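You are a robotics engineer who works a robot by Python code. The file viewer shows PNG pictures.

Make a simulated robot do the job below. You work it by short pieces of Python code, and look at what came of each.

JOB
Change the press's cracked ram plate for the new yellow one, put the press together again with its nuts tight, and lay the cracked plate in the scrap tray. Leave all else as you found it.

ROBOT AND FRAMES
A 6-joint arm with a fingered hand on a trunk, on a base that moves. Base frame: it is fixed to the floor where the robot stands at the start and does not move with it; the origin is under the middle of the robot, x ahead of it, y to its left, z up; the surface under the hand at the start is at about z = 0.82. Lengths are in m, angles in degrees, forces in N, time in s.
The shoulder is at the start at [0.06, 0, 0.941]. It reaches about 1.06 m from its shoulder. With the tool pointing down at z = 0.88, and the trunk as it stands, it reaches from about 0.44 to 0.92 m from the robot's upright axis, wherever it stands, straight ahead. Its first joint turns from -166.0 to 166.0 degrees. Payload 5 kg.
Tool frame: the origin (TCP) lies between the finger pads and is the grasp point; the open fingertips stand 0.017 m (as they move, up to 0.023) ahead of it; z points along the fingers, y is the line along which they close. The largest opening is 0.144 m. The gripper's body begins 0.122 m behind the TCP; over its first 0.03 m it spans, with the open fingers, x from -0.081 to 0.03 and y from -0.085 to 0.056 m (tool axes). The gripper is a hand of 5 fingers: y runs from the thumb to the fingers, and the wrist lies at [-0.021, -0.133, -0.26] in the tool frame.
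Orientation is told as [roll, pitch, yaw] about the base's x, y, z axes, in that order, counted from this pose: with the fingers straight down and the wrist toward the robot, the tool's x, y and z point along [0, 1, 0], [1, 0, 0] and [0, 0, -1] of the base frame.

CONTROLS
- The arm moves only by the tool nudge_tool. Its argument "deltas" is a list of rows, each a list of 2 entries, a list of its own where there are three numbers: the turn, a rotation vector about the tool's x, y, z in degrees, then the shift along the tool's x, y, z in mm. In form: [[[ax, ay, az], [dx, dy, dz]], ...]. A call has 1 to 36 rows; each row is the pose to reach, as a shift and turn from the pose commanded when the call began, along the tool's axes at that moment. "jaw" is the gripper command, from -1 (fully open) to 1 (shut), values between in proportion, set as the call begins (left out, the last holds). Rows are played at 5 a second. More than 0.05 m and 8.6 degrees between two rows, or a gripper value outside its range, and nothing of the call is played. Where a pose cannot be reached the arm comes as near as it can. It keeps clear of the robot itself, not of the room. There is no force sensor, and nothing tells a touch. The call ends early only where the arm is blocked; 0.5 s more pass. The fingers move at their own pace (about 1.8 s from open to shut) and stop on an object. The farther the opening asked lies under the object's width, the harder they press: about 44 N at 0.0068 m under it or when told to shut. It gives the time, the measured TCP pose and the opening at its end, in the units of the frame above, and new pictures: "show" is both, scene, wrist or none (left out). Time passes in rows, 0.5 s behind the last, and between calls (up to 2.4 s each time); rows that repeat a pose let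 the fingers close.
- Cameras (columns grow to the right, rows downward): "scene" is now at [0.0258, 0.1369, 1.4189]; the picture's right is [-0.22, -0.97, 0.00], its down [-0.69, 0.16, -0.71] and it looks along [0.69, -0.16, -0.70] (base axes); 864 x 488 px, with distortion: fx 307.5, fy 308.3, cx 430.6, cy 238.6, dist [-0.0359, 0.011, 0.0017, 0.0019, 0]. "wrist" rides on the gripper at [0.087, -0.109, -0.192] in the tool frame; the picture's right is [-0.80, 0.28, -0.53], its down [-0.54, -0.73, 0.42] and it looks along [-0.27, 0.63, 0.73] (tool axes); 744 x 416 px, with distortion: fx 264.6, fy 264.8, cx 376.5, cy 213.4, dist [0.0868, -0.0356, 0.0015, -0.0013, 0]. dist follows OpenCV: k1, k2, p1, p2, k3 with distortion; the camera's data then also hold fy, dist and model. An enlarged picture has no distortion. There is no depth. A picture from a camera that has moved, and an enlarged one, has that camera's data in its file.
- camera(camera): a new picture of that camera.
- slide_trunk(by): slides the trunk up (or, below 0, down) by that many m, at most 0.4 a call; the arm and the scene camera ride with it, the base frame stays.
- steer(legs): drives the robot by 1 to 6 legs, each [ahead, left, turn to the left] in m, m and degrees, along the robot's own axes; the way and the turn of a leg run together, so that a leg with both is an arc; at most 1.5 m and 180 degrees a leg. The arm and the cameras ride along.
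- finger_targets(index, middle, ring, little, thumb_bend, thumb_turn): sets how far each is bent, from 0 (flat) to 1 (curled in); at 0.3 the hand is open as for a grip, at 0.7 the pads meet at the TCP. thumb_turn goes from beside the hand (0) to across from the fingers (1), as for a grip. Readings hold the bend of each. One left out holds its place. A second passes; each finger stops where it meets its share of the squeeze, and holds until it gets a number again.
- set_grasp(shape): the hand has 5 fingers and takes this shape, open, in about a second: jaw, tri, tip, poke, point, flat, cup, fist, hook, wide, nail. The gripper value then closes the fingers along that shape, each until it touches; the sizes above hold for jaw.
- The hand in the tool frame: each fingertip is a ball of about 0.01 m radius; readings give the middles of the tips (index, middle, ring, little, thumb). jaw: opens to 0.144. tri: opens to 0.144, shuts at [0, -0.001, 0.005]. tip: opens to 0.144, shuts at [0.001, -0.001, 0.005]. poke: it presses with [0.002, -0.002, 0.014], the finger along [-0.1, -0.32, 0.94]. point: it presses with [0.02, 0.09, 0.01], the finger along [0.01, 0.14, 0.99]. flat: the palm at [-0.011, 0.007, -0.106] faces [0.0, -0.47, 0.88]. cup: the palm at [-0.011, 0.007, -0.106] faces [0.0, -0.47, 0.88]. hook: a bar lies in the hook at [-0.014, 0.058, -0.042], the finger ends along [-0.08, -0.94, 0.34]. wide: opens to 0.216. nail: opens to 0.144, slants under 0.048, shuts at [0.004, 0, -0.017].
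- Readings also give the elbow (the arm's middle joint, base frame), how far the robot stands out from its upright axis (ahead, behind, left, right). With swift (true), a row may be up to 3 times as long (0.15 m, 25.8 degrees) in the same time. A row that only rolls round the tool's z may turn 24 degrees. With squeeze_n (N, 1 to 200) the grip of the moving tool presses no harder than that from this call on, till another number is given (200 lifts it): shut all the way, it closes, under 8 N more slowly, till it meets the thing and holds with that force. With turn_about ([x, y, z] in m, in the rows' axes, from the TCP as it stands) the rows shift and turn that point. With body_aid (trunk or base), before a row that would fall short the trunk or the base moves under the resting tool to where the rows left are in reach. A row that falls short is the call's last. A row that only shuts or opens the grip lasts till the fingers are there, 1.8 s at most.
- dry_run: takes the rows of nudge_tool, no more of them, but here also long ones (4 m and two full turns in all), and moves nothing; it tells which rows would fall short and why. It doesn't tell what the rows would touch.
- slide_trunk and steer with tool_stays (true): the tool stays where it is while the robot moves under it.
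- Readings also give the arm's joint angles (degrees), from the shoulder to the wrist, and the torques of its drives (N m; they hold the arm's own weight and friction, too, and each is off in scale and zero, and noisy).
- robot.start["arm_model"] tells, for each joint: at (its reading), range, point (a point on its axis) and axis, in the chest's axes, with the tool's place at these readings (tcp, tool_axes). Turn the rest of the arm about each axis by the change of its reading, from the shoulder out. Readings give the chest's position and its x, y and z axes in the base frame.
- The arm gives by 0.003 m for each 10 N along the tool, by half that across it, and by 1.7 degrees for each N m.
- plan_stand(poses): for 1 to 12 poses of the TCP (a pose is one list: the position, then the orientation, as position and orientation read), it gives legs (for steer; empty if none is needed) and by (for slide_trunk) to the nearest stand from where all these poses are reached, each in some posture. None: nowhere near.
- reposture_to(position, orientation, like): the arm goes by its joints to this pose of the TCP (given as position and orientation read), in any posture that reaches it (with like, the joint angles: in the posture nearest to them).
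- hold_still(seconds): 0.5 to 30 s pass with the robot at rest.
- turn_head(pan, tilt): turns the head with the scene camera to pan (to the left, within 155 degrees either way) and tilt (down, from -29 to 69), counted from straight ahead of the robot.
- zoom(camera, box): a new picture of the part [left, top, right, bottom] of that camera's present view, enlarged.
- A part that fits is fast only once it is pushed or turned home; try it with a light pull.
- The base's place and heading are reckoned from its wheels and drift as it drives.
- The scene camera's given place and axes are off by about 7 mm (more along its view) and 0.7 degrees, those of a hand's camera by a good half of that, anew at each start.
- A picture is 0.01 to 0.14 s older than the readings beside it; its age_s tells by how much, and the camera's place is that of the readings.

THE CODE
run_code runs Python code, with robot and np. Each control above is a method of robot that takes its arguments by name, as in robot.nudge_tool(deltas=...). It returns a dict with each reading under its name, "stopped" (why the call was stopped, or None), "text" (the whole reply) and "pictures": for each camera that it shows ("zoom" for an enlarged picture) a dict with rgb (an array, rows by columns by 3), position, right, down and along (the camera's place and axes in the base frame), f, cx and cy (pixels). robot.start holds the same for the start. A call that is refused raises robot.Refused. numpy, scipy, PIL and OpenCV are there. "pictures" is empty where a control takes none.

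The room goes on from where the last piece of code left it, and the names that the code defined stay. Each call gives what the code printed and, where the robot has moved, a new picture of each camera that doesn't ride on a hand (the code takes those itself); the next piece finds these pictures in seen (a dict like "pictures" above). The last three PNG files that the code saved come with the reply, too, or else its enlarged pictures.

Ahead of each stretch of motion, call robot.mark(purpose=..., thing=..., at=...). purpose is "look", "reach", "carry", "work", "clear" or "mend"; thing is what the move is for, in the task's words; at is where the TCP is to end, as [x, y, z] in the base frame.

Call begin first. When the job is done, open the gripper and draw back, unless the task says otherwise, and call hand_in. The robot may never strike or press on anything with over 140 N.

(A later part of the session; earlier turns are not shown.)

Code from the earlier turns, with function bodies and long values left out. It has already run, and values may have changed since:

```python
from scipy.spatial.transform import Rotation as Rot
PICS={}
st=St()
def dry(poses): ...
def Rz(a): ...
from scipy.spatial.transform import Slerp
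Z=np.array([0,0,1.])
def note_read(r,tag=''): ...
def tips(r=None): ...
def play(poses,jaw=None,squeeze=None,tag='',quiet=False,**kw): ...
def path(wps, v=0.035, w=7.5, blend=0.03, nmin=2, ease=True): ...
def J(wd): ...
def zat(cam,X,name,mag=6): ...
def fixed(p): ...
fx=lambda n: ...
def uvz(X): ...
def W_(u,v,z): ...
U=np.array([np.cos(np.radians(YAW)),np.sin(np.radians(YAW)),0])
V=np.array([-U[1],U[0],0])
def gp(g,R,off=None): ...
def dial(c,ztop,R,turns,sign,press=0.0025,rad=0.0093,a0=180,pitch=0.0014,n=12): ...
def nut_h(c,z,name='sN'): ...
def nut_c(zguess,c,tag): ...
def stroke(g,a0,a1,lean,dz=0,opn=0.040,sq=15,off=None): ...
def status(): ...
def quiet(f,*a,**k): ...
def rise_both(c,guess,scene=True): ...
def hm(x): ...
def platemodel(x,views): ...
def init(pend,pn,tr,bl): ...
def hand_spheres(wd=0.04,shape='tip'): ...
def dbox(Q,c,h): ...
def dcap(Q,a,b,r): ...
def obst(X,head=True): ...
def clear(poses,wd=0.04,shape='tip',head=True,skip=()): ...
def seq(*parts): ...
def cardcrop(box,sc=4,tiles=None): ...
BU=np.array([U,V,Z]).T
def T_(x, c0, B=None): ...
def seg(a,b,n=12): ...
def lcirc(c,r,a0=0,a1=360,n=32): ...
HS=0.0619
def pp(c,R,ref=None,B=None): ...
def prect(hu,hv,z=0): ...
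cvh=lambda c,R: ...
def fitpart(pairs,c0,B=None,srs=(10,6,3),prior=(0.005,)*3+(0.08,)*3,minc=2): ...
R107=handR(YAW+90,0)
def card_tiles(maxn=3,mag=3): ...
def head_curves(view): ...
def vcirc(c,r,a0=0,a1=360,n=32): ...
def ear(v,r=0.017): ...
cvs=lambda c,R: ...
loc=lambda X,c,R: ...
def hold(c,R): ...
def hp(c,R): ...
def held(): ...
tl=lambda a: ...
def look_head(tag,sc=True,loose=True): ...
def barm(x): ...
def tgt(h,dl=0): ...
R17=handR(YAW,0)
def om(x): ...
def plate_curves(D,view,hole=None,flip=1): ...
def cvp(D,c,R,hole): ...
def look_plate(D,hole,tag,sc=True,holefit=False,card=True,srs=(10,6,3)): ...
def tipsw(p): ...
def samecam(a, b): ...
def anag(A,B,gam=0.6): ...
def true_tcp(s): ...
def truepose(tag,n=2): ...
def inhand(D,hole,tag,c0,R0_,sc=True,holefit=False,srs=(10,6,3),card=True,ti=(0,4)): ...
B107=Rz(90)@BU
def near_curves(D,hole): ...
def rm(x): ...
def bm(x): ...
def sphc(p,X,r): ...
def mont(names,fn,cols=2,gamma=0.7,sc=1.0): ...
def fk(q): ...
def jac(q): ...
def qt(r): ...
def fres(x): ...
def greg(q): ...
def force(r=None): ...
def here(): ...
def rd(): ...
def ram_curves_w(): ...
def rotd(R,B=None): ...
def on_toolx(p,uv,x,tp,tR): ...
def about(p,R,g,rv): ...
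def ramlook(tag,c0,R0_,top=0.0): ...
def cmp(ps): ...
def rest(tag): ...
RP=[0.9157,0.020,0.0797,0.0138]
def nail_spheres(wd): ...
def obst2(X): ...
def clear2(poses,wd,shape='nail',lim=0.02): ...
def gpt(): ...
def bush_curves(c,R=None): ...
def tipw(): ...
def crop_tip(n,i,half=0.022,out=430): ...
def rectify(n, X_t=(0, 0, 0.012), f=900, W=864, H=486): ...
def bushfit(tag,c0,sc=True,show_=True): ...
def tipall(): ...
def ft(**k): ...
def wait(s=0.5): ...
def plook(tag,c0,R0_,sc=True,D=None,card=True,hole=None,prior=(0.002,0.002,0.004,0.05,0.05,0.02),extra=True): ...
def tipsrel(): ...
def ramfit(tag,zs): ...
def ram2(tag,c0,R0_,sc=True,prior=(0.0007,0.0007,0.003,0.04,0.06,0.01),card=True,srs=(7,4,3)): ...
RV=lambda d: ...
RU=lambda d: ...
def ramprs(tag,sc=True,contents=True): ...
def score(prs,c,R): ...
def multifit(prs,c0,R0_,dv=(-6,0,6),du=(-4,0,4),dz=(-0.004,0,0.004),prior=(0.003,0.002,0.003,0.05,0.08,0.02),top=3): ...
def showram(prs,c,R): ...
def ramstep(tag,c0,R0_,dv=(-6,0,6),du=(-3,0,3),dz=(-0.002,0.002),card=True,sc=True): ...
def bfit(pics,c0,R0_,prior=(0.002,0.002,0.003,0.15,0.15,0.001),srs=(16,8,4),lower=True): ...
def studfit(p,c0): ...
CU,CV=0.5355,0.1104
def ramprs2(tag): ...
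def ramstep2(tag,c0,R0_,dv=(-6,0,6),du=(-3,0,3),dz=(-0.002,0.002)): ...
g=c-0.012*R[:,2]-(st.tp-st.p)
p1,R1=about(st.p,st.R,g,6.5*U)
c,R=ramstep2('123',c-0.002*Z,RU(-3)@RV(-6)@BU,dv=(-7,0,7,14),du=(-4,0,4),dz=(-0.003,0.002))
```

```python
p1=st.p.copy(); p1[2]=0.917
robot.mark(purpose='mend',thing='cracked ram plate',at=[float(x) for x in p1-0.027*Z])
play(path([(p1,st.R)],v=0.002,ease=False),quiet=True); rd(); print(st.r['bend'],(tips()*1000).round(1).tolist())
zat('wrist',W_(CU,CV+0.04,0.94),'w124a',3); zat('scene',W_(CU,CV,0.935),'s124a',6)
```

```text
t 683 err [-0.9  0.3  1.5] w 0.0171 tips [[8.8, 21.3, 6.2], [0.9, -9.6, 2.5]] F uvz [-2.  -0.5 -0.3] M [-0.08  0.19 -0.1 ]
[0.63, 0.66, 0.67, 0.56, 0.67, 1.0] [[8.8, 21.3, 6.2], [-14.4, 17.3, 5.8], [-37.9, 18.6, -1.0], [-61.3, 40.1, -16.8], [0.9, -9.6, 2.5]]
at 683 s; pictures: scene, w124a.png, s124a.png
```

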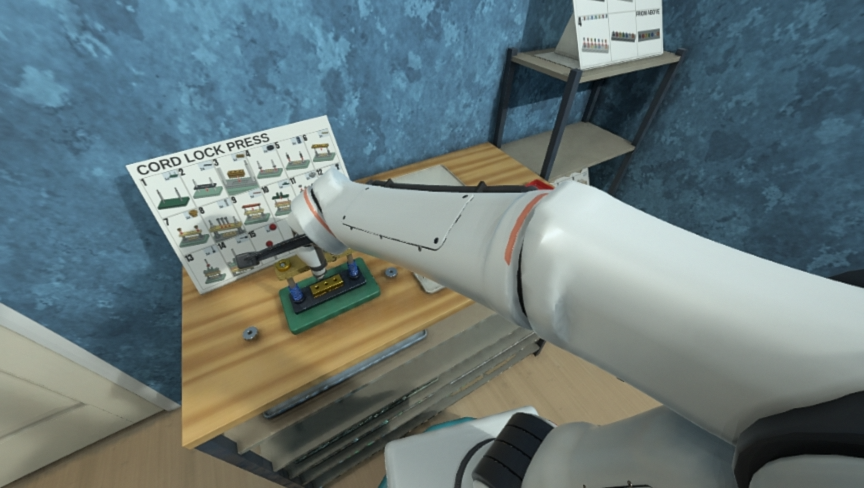

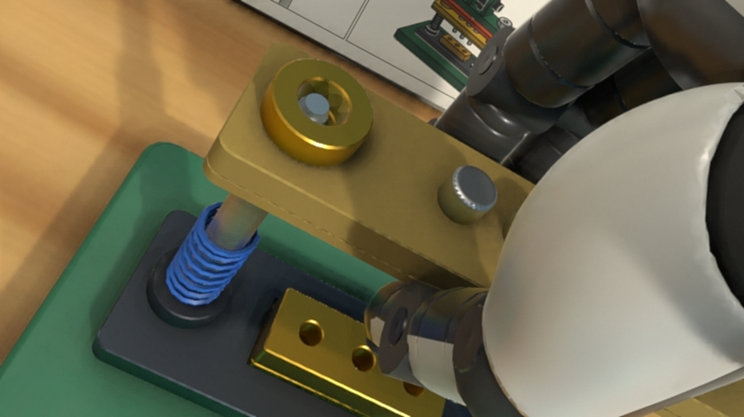

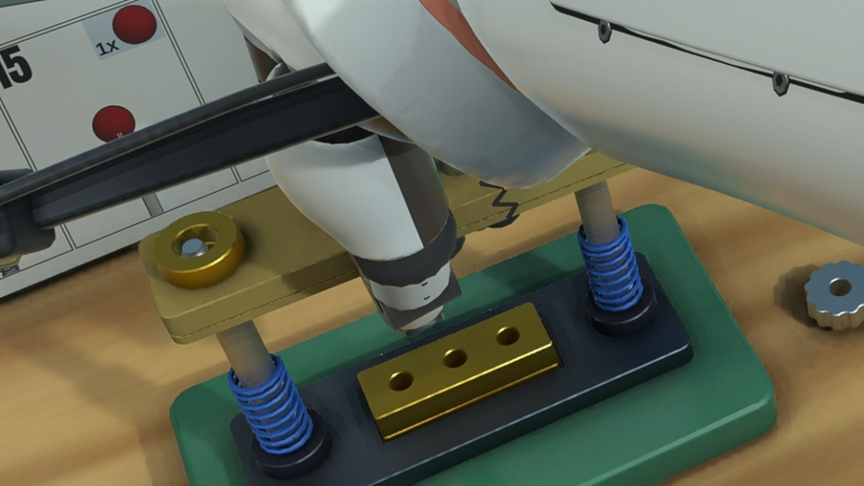

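```python
c,R=ramstep('125',W_(CU,CV,0.9558),BU,dv=(-4,0,4),du=(0,),dz=(-0.001,0.001))
for sg in (1,-1): print(sg,(uvz(c+R@np.array([0,sg*HS,-0.0138])-W_(CU,CV+sg*HS,0.942))*1000).round(1))
```

```text
true-cmd uvz mm [-1.2 -0.   0.8] z 0.9178
  161 [536.9 107.6 956.5] [-0.52  0.19  0.92]
  159 [536.8 107.6 956.6] [-0.55  0.32  0.9 ]
  159 [536.7 107.6 956.6] [-0.61  0.18  0.78]
 tips on plate [[19.8, 17.5, -42.0], [15.4, -5.6, -44.3], [15.7, -29.6, -39.7], [-11.4, 10.0, -41.9]]
1 [ 0.3 -3.   0.1]
-1 [ 2.3 -2.9  1.3]
at 683 s; pictures: s125a.png, a.png, b.png
```

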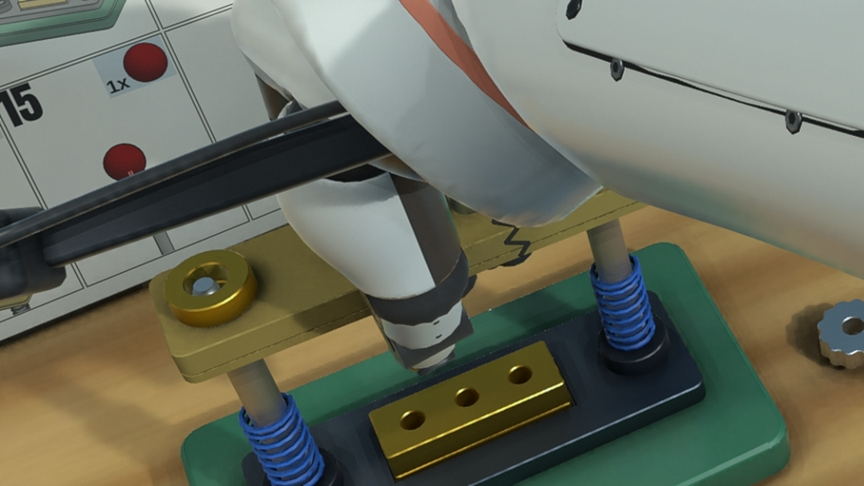

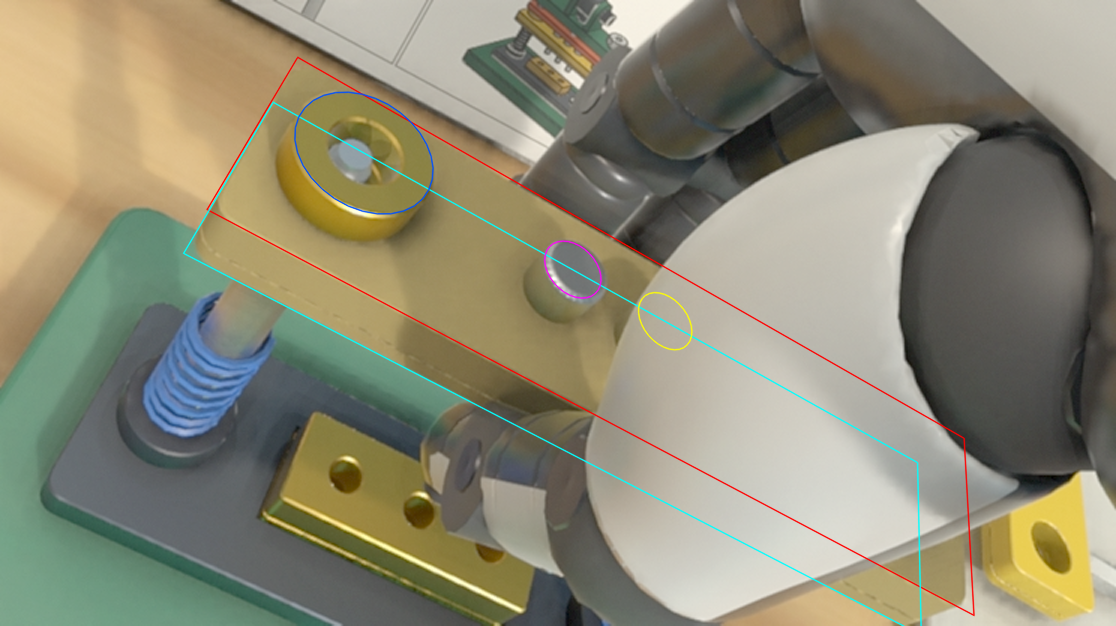

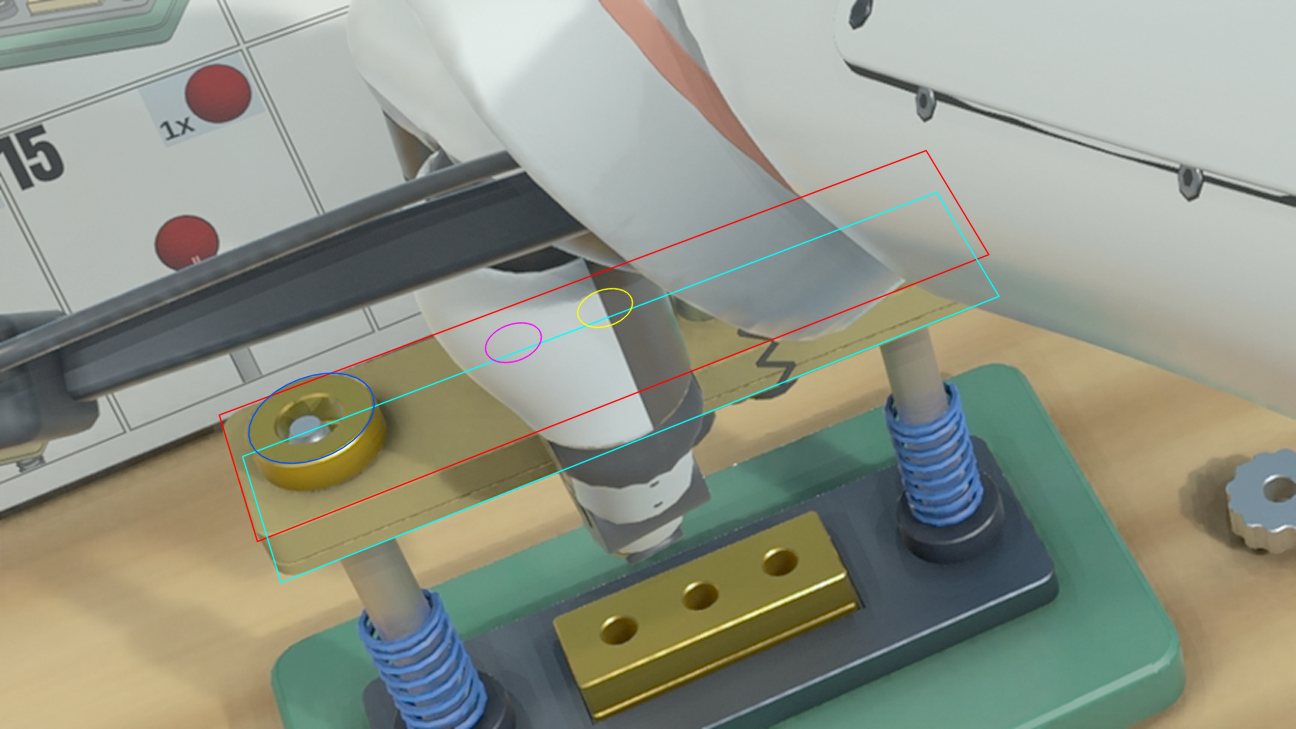

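```python
cS,RS=c.copy(),R.copy()
RT=Rz(0.8)@RV(-1.5)@R17
OT2=np.array([-0.001,-0.0005,0.005])
pg,_=gp(cS-0.0085*Z+0.0015*U,RT,OT2)
robot.mark(purpose='mend',thing='cracked ram plate',at=[float(x) for x in pg])
pA=pg.copy(); pA[2]=0.988
rows=[here(),here()]+path([(st.p+0.03*Z,st.R),(pA,RT)],v=0.022,w=3,blend=0.01)
play(rows,jaw=J(0.06),squeeze=15,quiet=True)
r=robot.set_grasp(shape='tri'); note_read(r)
rows=path([(pg,RT)],v=0.007); print(len(rows))
play(rows,jaw=J(0.052),quiet=True); rd()
c,R=ramstep('126',cS,RS,dv=(0,),du=(0,),dz=(0,))
```

```text
8
t 689 err [-2.2  0.7 -0.1] w 0.0550 tips [[12.1, 35.2, 4.9], [0.0, -38.7, 4.6]] F uvz [-0.5 -0.2  0.2] M [-0.01  0.11  0.06]
true-cmd uvz mm [-1.7  0.2 -0.5] z 0.9525
  153 [536.1 107.6 958. ] [-1.69  0.41  0.33]
 tips on plate [[36.2, 13.9, -8.7], [36.4, -9.8, -9.4], [-10.8, -36.1, 72.5], [-37.5, 1.2, -11.4]]
at 689 s; pictures: scene, s126a.png, a.png, b.png
```

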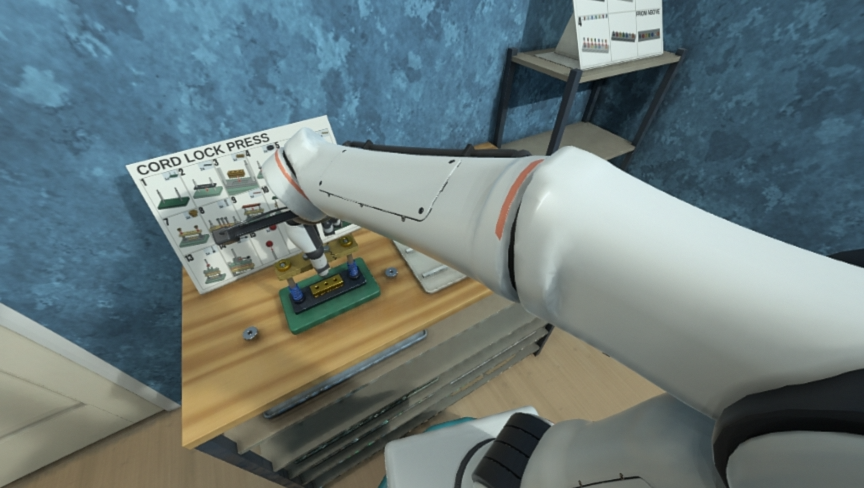

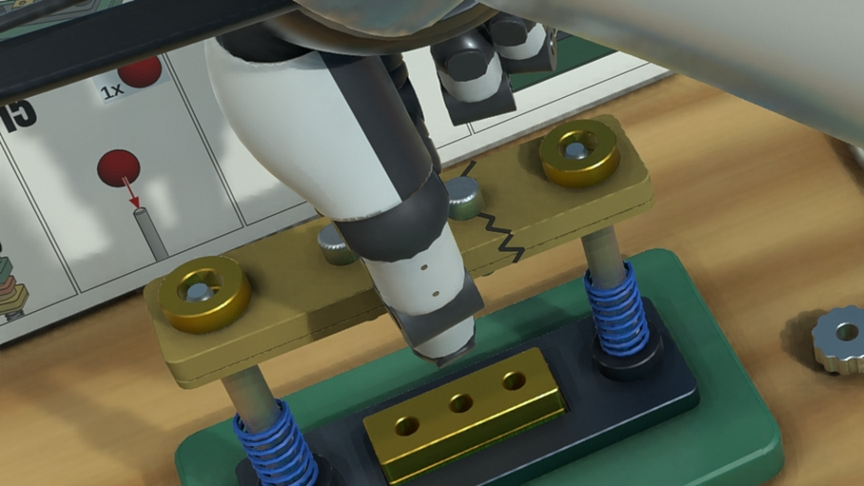

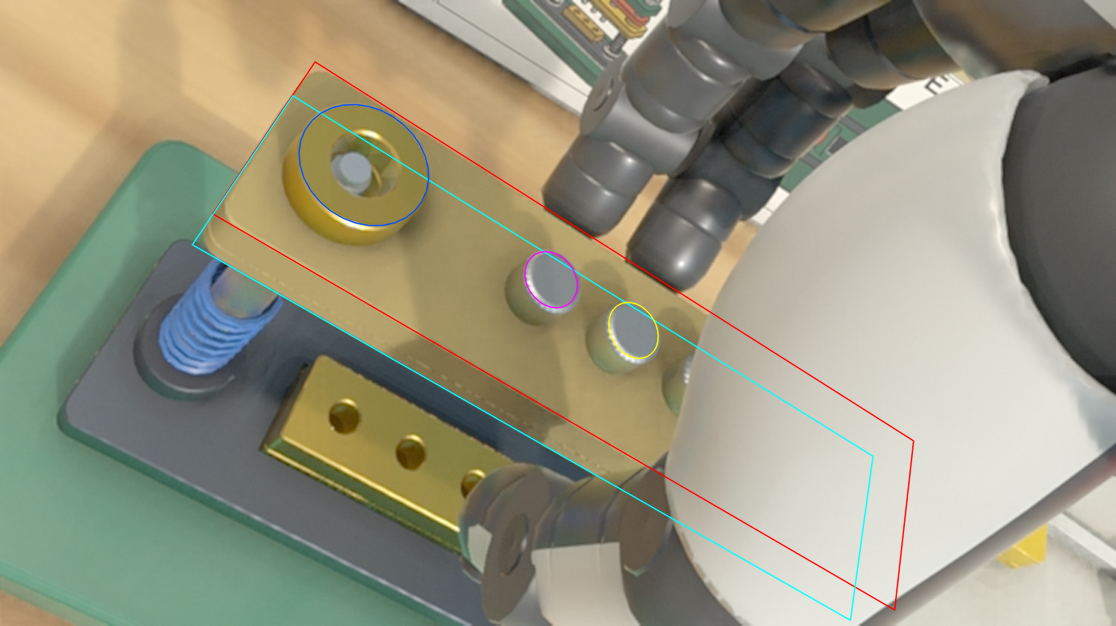

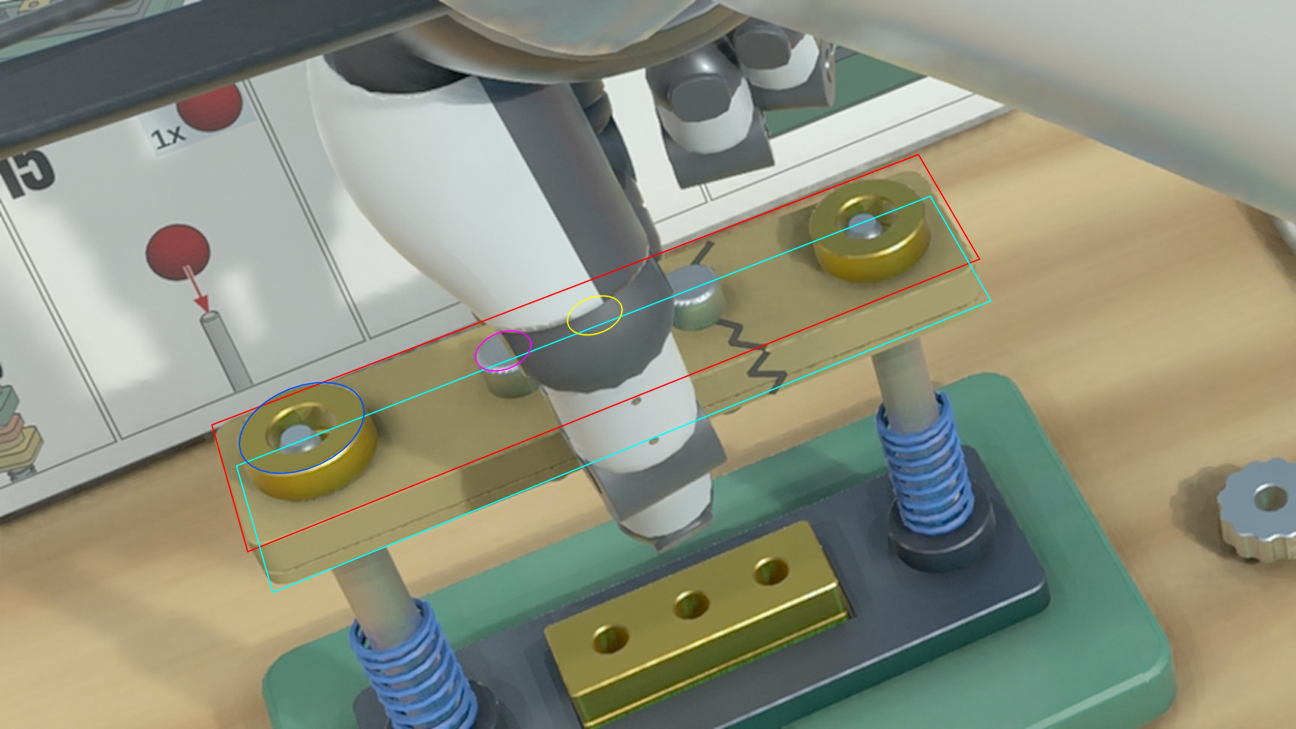

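```python
play([(st.p+0.0005*U,st.R)]*3,jaw=J(0.015),squeeze=15,quiet=True); rd(); print(st.r['bend'],(tips()*1000).round(1).tolist())
c,R=ramstep('127',cS,RS,dv=(0,),du=(0,),dz=(0,))
```

```text
t 691 err [-3.2  0.1  0.1] w 0.0283 tips [[12.6, 23.5, 5.9], [0.0, -26.8, 4.1]] F uvz [ 0.7  0.4 -0.4] M [-0.    0.06  0.04]
[0.63, 0.62, 1.0, 1.0, 0.62, 1.0] [[12.6, 23.5, 5.9], [-13.5, 24.3, 6.7], [-34.6, -8.8, -90.2], [-51.0, -9.6, -97.8], [0.0, -26.8, 4.1]]
true-cmd uvz mm [-1.8  0.2  0.2] z 0.9532
  140 [534.3 107.6 959.1] [-2.33 -0.41 -0.4 ]
 tips on plate [[26.4, 14.8, -10.8], [27.8, -11.2, -12.6], [-7.0, -36.9, 82.6], [-23.6, 1.2, -10.7]]
at 691 s; pictures: scene, s127a.png, a.png, b.png
```

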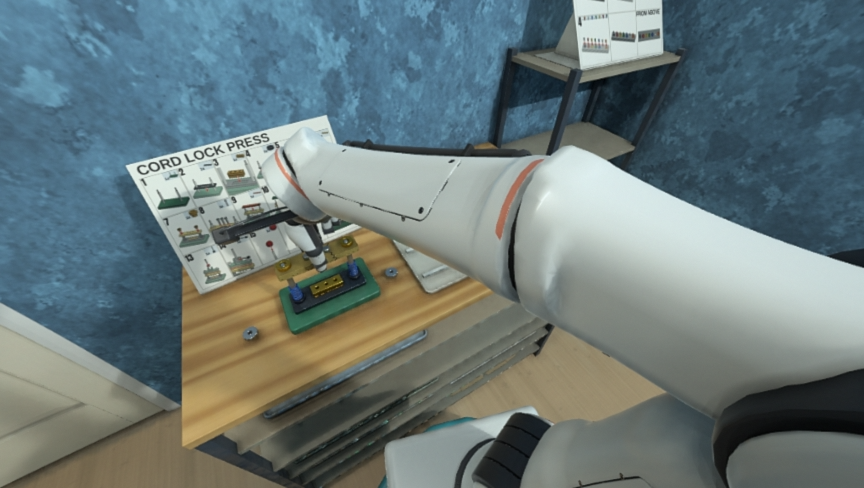

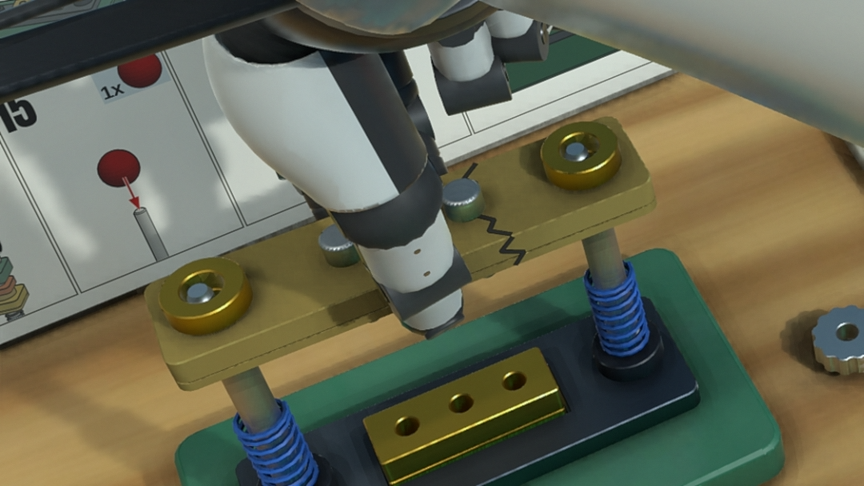

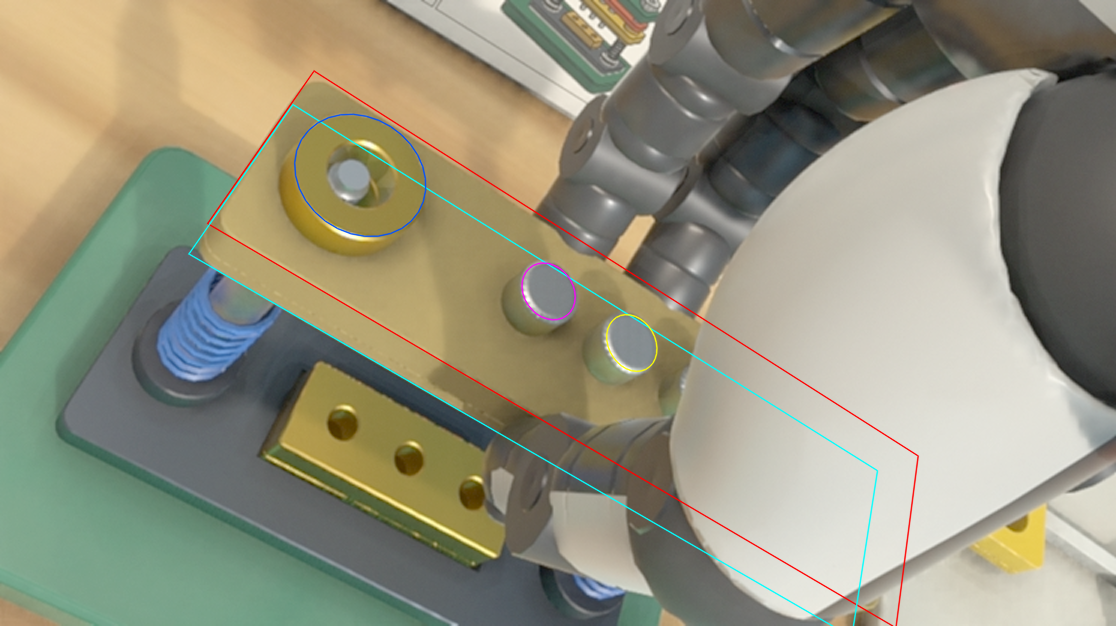

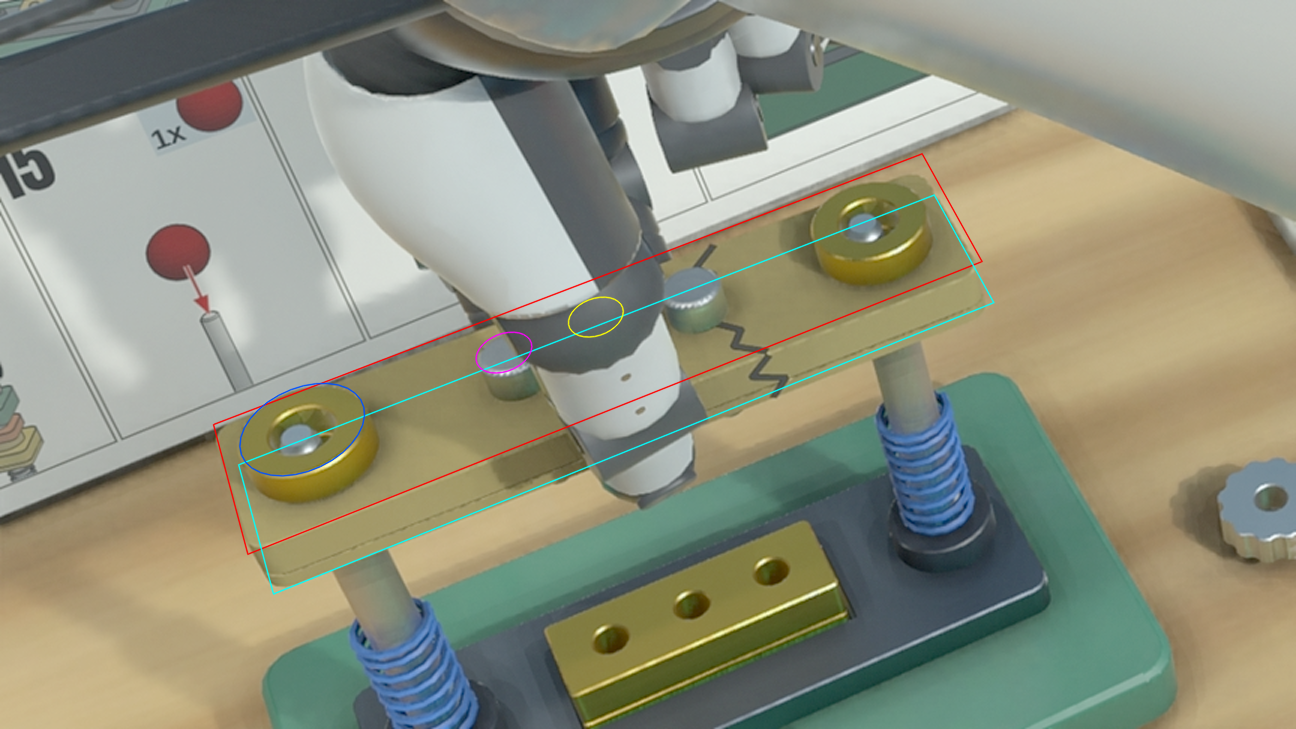

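```python
robot.mark(purpose='carry',thing='cracked ram plate',at=[float(x) for x in st.p+0.05*Z])
play([(st.p+0.002*k*Z,st.R) for k in range(1,5)],quiet=True); rd(); print(st.r['bend'],(tips()*1000).round(1).tolist())
c,R=ramstep('128',cS+0.005*Z-0.001*U,RS,dv=(-3,3),du=(-3,3),dz=(-0.004,0,0.002))
```

```text
t 692 err [-0.8 -0.6  0.2] w 0.0277 tips [[12.6, 23.5, 5.9], [0.0, -26.8, 4.1]] F uvz [ 0.3  0.2 -5.1] M [-0.04 -0.08 -0.11]
[0.63, 0.62, 1.0, 1.0, 0.62, 1.0] [[12.6, 23.5, 5.9], [-13.5, 24.3, 6.7], [-36.1, -7.1, -91.7], [-52.1, -6.9, -99.9], [0.0, -26.8, 4.1]]
true-cmd uvz mm [-1.5 -0.3  0.3] z 0.9613
  156 [535.8 106.7 964.6] [0.8  1.11 0.86]
  155 [535.7 106.7 964.7] [0.77 1.22 0.88]
  155 [535.7 106.7 964.7] [0.8  1.12 0.85]
 tips on plate [[25.9, 14.0, -8.2], [26.7, -12.1, -8.6], [-9.5, -33.3, 88.5], [-24.5, 1.4, -8.7]]
at 692 s; pictures: scene, s128a.png, a.png, b.png
```

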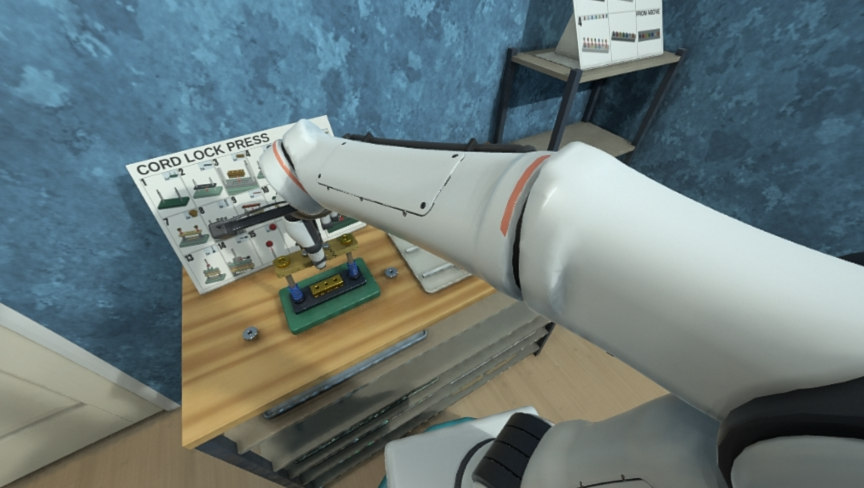

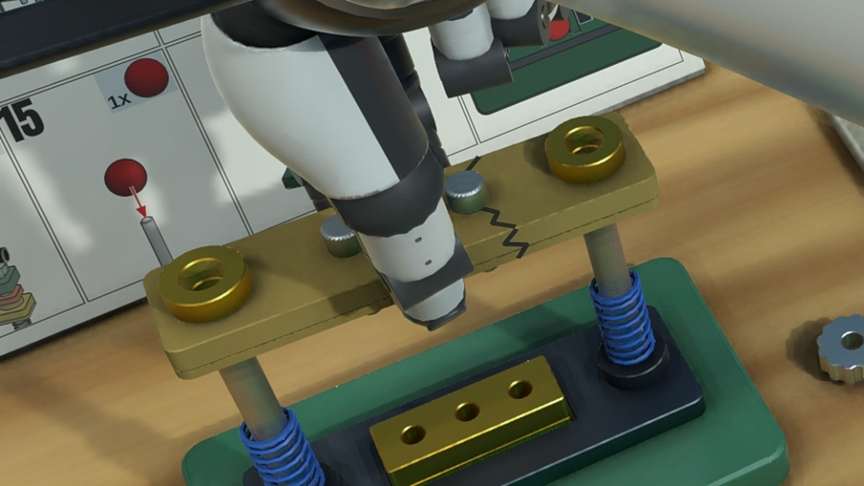

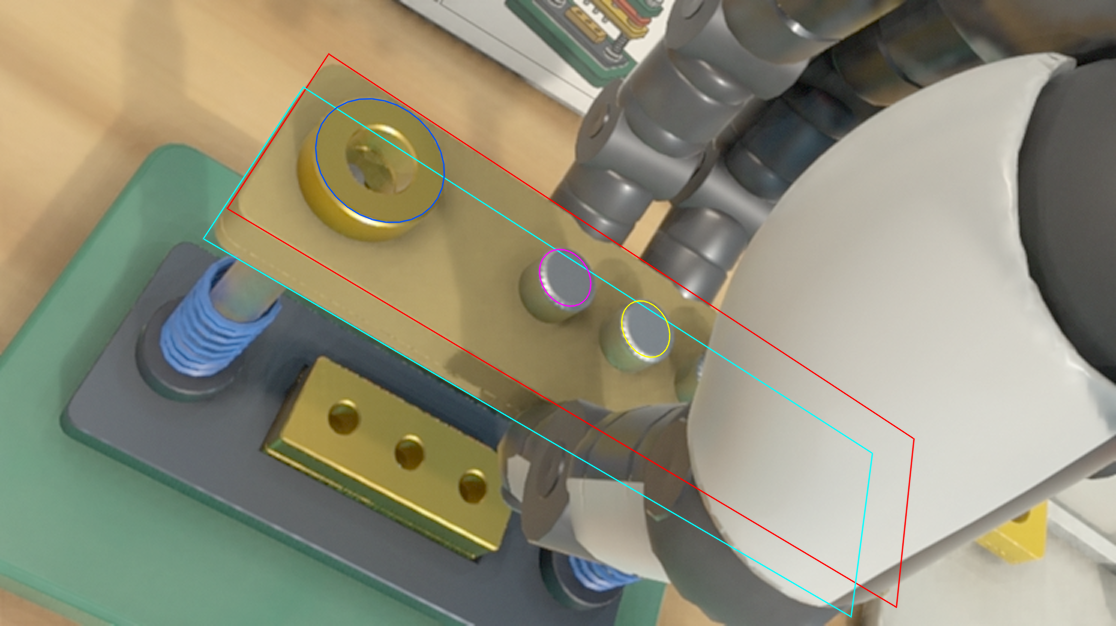

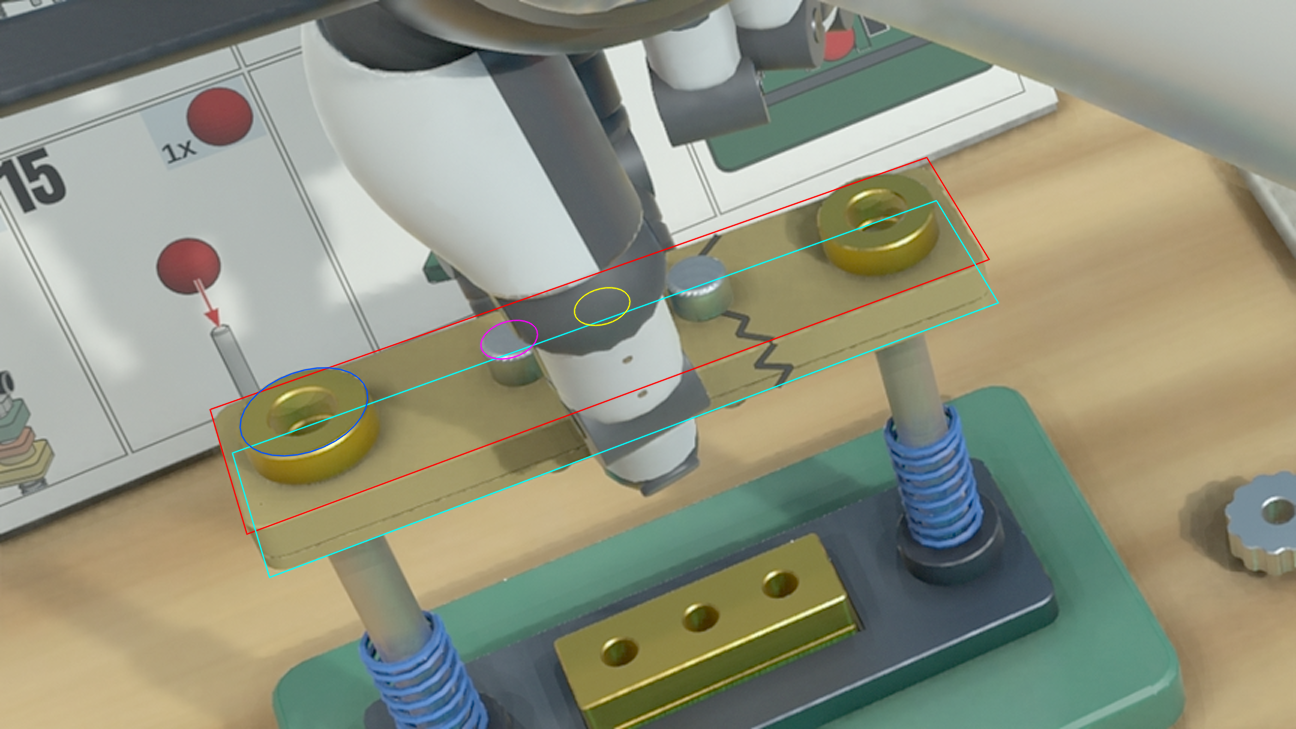

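```python
oc0,oR0=st.oc.copy(),st.oR.copy()
play(path([(st.p+0.012*Z+0.0012*V,st.R)],v=0.003,ease=False),quiet=True); rd(); print(st.r['bend'],(tips()*1000).round(1).tolist())
c,R=ramstep('129',c+0.012*Z+0.0012*V,R,dv=(0,),du=(-2,2),dz=(-0.002,0.001)); print((st.oc*1000).round(1),(oc0*1000).round(1))
a=PICS['w128a']; b=PICS['w129a']; print(a['cx'],a['cy'],b['cx'],b['cy'])
```

```text
t 694 err [-1.6  0.3 -0.1] w 0.0276 tips [[12.6, 23.5, 5.9], [0.0, -26.8, 4.1]] F uvz [ 0.2  0.1 -5. ] M [-0.02 -0.1  -0.04]
[0.63, 0.62, 1.0, 1.0, 0.62, 1.0] [[12.6, 23.5, 5.9], [-11.6, 24.1, 6.5], [-36.8, -5.6, -92.8], [-52.1, -6.9, -99.9], [0.0, -26.8, 4.1]]
true-cmd uvz mm [-1.4  0.3 -0.1] z 0.9729
  159 [535.5 108.6 976.1] [0.71 1.45 0.85]
  158 [535.4 108.6 976.2] [0.61 1.62 0.82]
  153 [535.7 108.6 975.6] [0.83 1.05 0.82]
 tips on plate [[26.2, 13.9, -7.9], [26.9, -10.3, -8.1], [-8.3, -34.3, 89.7], [-24.1, 1.3, -8.7]]
[-1.4 -2.3 -3.2] [-1.5 -1.9 -3.4]
424.1 78.5 413.3 81.2
at 694 s; pictures: scene, s129a.png, a.png, b.png
```

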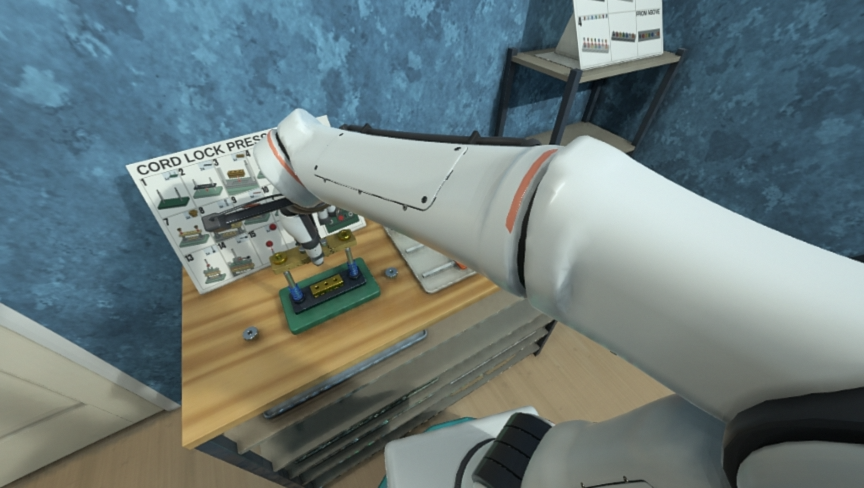

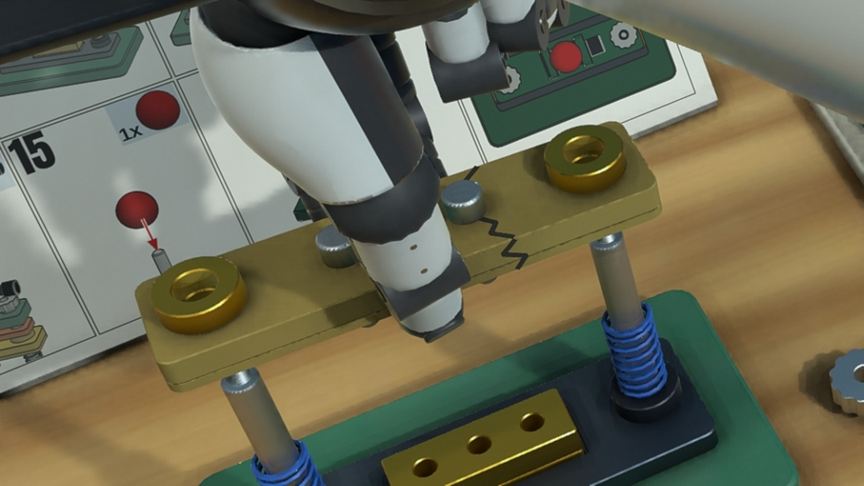

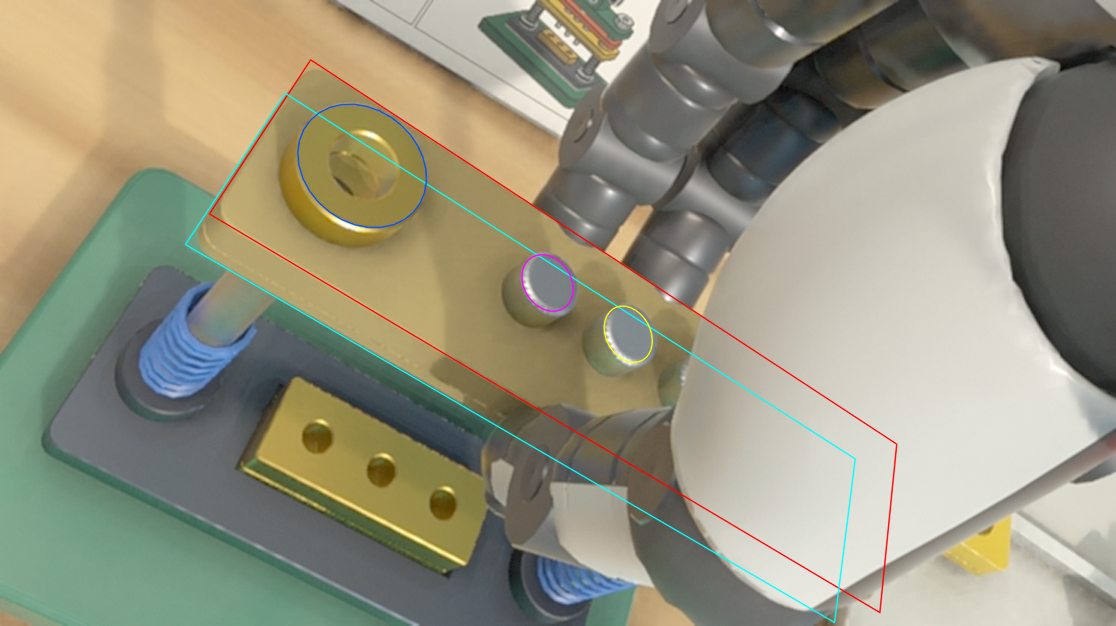

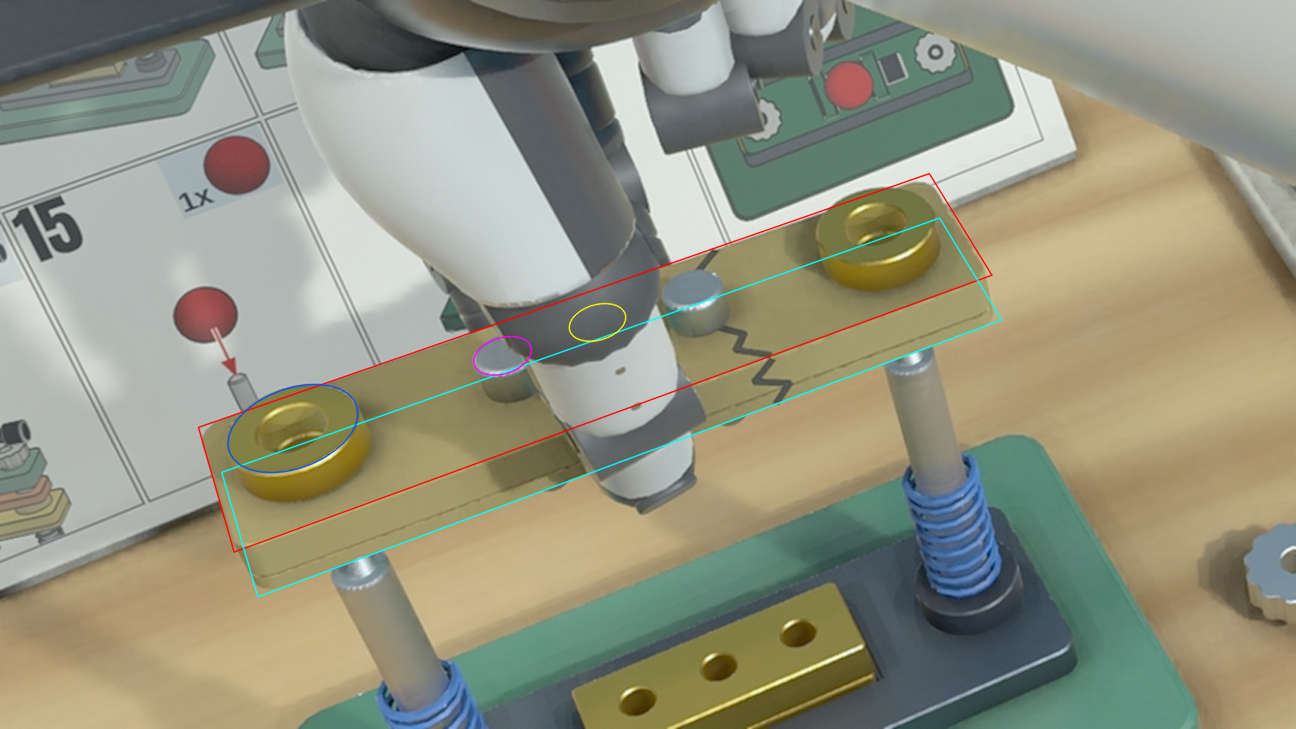

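```python
ocO,oRO=st.oc.copy(),st.oR.copy()
def tcp_for(c,R,oc,oR): Rt=R@oR.T; return (c-Rt@oc,Rt)
OLDREST=W_(0.518,-0.128,0.845)
pe,Re=tcp_for(OLDREST,B107,ocO,oRO); print(pe,rotd(Re,R107))
robot.mark(purpose='carry',thing='cracked ram plate',at=[float(x) for x in pe])
p1=st.p+0.034*Z
Rm=Slerp([0,1],Rot.from_matrix([st.R,Re]))
wps=[(p1,st.R),(W_(0.530,0.02,1.012),Rm(0.4).as_matrix()),(pe*[1,1,0]+0.96*Z,Rm(0.92).as_matrix()),(pe+0.028*Z,Re)]
rows=path(wps,v=0.022,w=6,blend=0.02); print(len(rows)); print(dry(rows)[:200])
zmin=[]
for p,Rr in rows:
    cc=p+Rr@ocO; Rp=Rr@oRO; pts=cc+np.array([[a,b,z] for a in(-.02,0,.02) for b in np.linspace(-.08,.08,17) for z in (-.0138,)]+[[0,b,-0.03] for b in(-.02,0,.02)])@Rp.T
    o=obst2(pts); zmin.append(round(1000*min(o['studL'].min(),o['studR'].min(),o['card'].min())))
print(zmin)
```

```text
[0.5307 0.031  0.8419] [-3.17 -0.71  0.01]
22
every row is in reach
fingertips at the last pose, as now bent (base frame): [[0.51, 0.049, 0.866], [0.534, 0.057, 0.866], [0.566, 0.03, 0.963], [0.581, 0.034, 0.971], [0.537, 0.005, 0.865]]
[3, 16, 29, 24, 17, 19, 19, 25, 31, 36, 45, 60, 78, 98, 119, 139, 151, 154, 144, 134, 128, 126]
at 694 s; pictures: scene
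```

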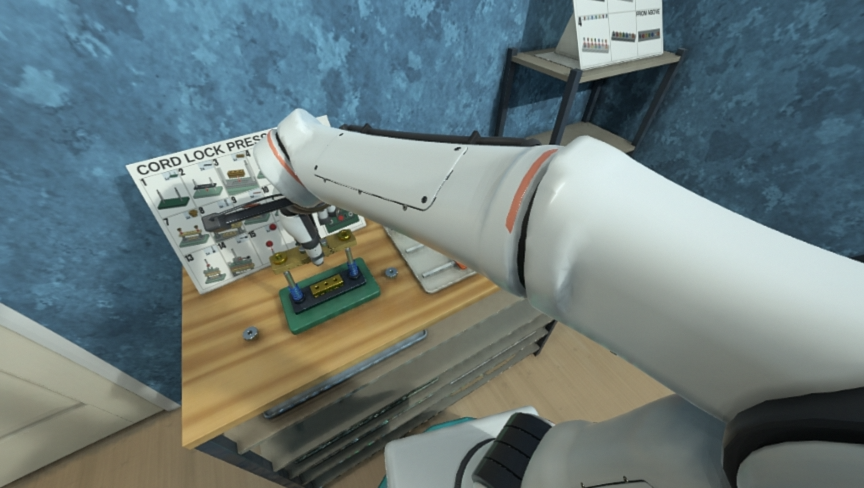

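```python
play(rows); rd()
def platelook(tag,c0,R0_,contents=True,card=False,dv=(0,),du=(0,),dz=(-0.002,0.002)):
    if card: truepose(tag)
    else: st.tp,st.tR=st.mp.copy(),st.mR.copy()
    w=fixed(zat('wrist',c0+0.02*R0_[:,1],'w'+tag+'a',2.8)); s=fixed(zat('scene',c0,'s'+tag+'a',6))
    PR=[(w,ram_curves_w()+([lcirc([0,HS,0.0084],0.0125),lcirc([0,HS,0.0084],0.0072)] if contents else [lcirc([0,HS,0],0.0088),lcirc([0,0.0199,0],0.0047)]))]
    c,R=multifit(PR,c0,R0_,dv=dv,du=du,dz=dz,prior=(0.002,0.002,0.002,0.03,0.03,0.02),top=2); showram(PR+[(s,[])],c,R); return c,R
c,R=platelook('130',st.mp+st.mR@ocO,st.mR@oRO); print((st.oc*1000).round(1),rotd(R,B107))
```

```text
t 699.0 pos [0.5303, 0.03, 0.869] ori [-0.6, -2.9, 106.5] w 0.027 | err mm [-0.4 -1.  -0.9] deg [-0.29  0.03 -0.5 ] stopped: None
t 699 err [-0.4 -1.  -0.9] w 0.0270 tips [[12.9, 22.5, 6.3], [0.0, -26.8, 4.1]] F uvz [-1.6  0.5 -7.7] M [ 0.36 -0.15 -0.04]
  84 [ 515.8 -128.7  871.7] [ 0.25 -1.38 89.01]
  83 [ 515.8 -128.6  871.5] [ 0.33 -1.4  89.03]
 tips on plate [[24.9, 13.0, -8.3], [25.5, -11.8, -7.8], [-6.0, -37.1, 89.8], [-24.4, -0.3, -7.7]]
[ 0.1 -2.2 -2.8] [-0.72 -1.04 -0.99]
at 699 s; pictures: scene, s130a.png, a.png, b.png
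```

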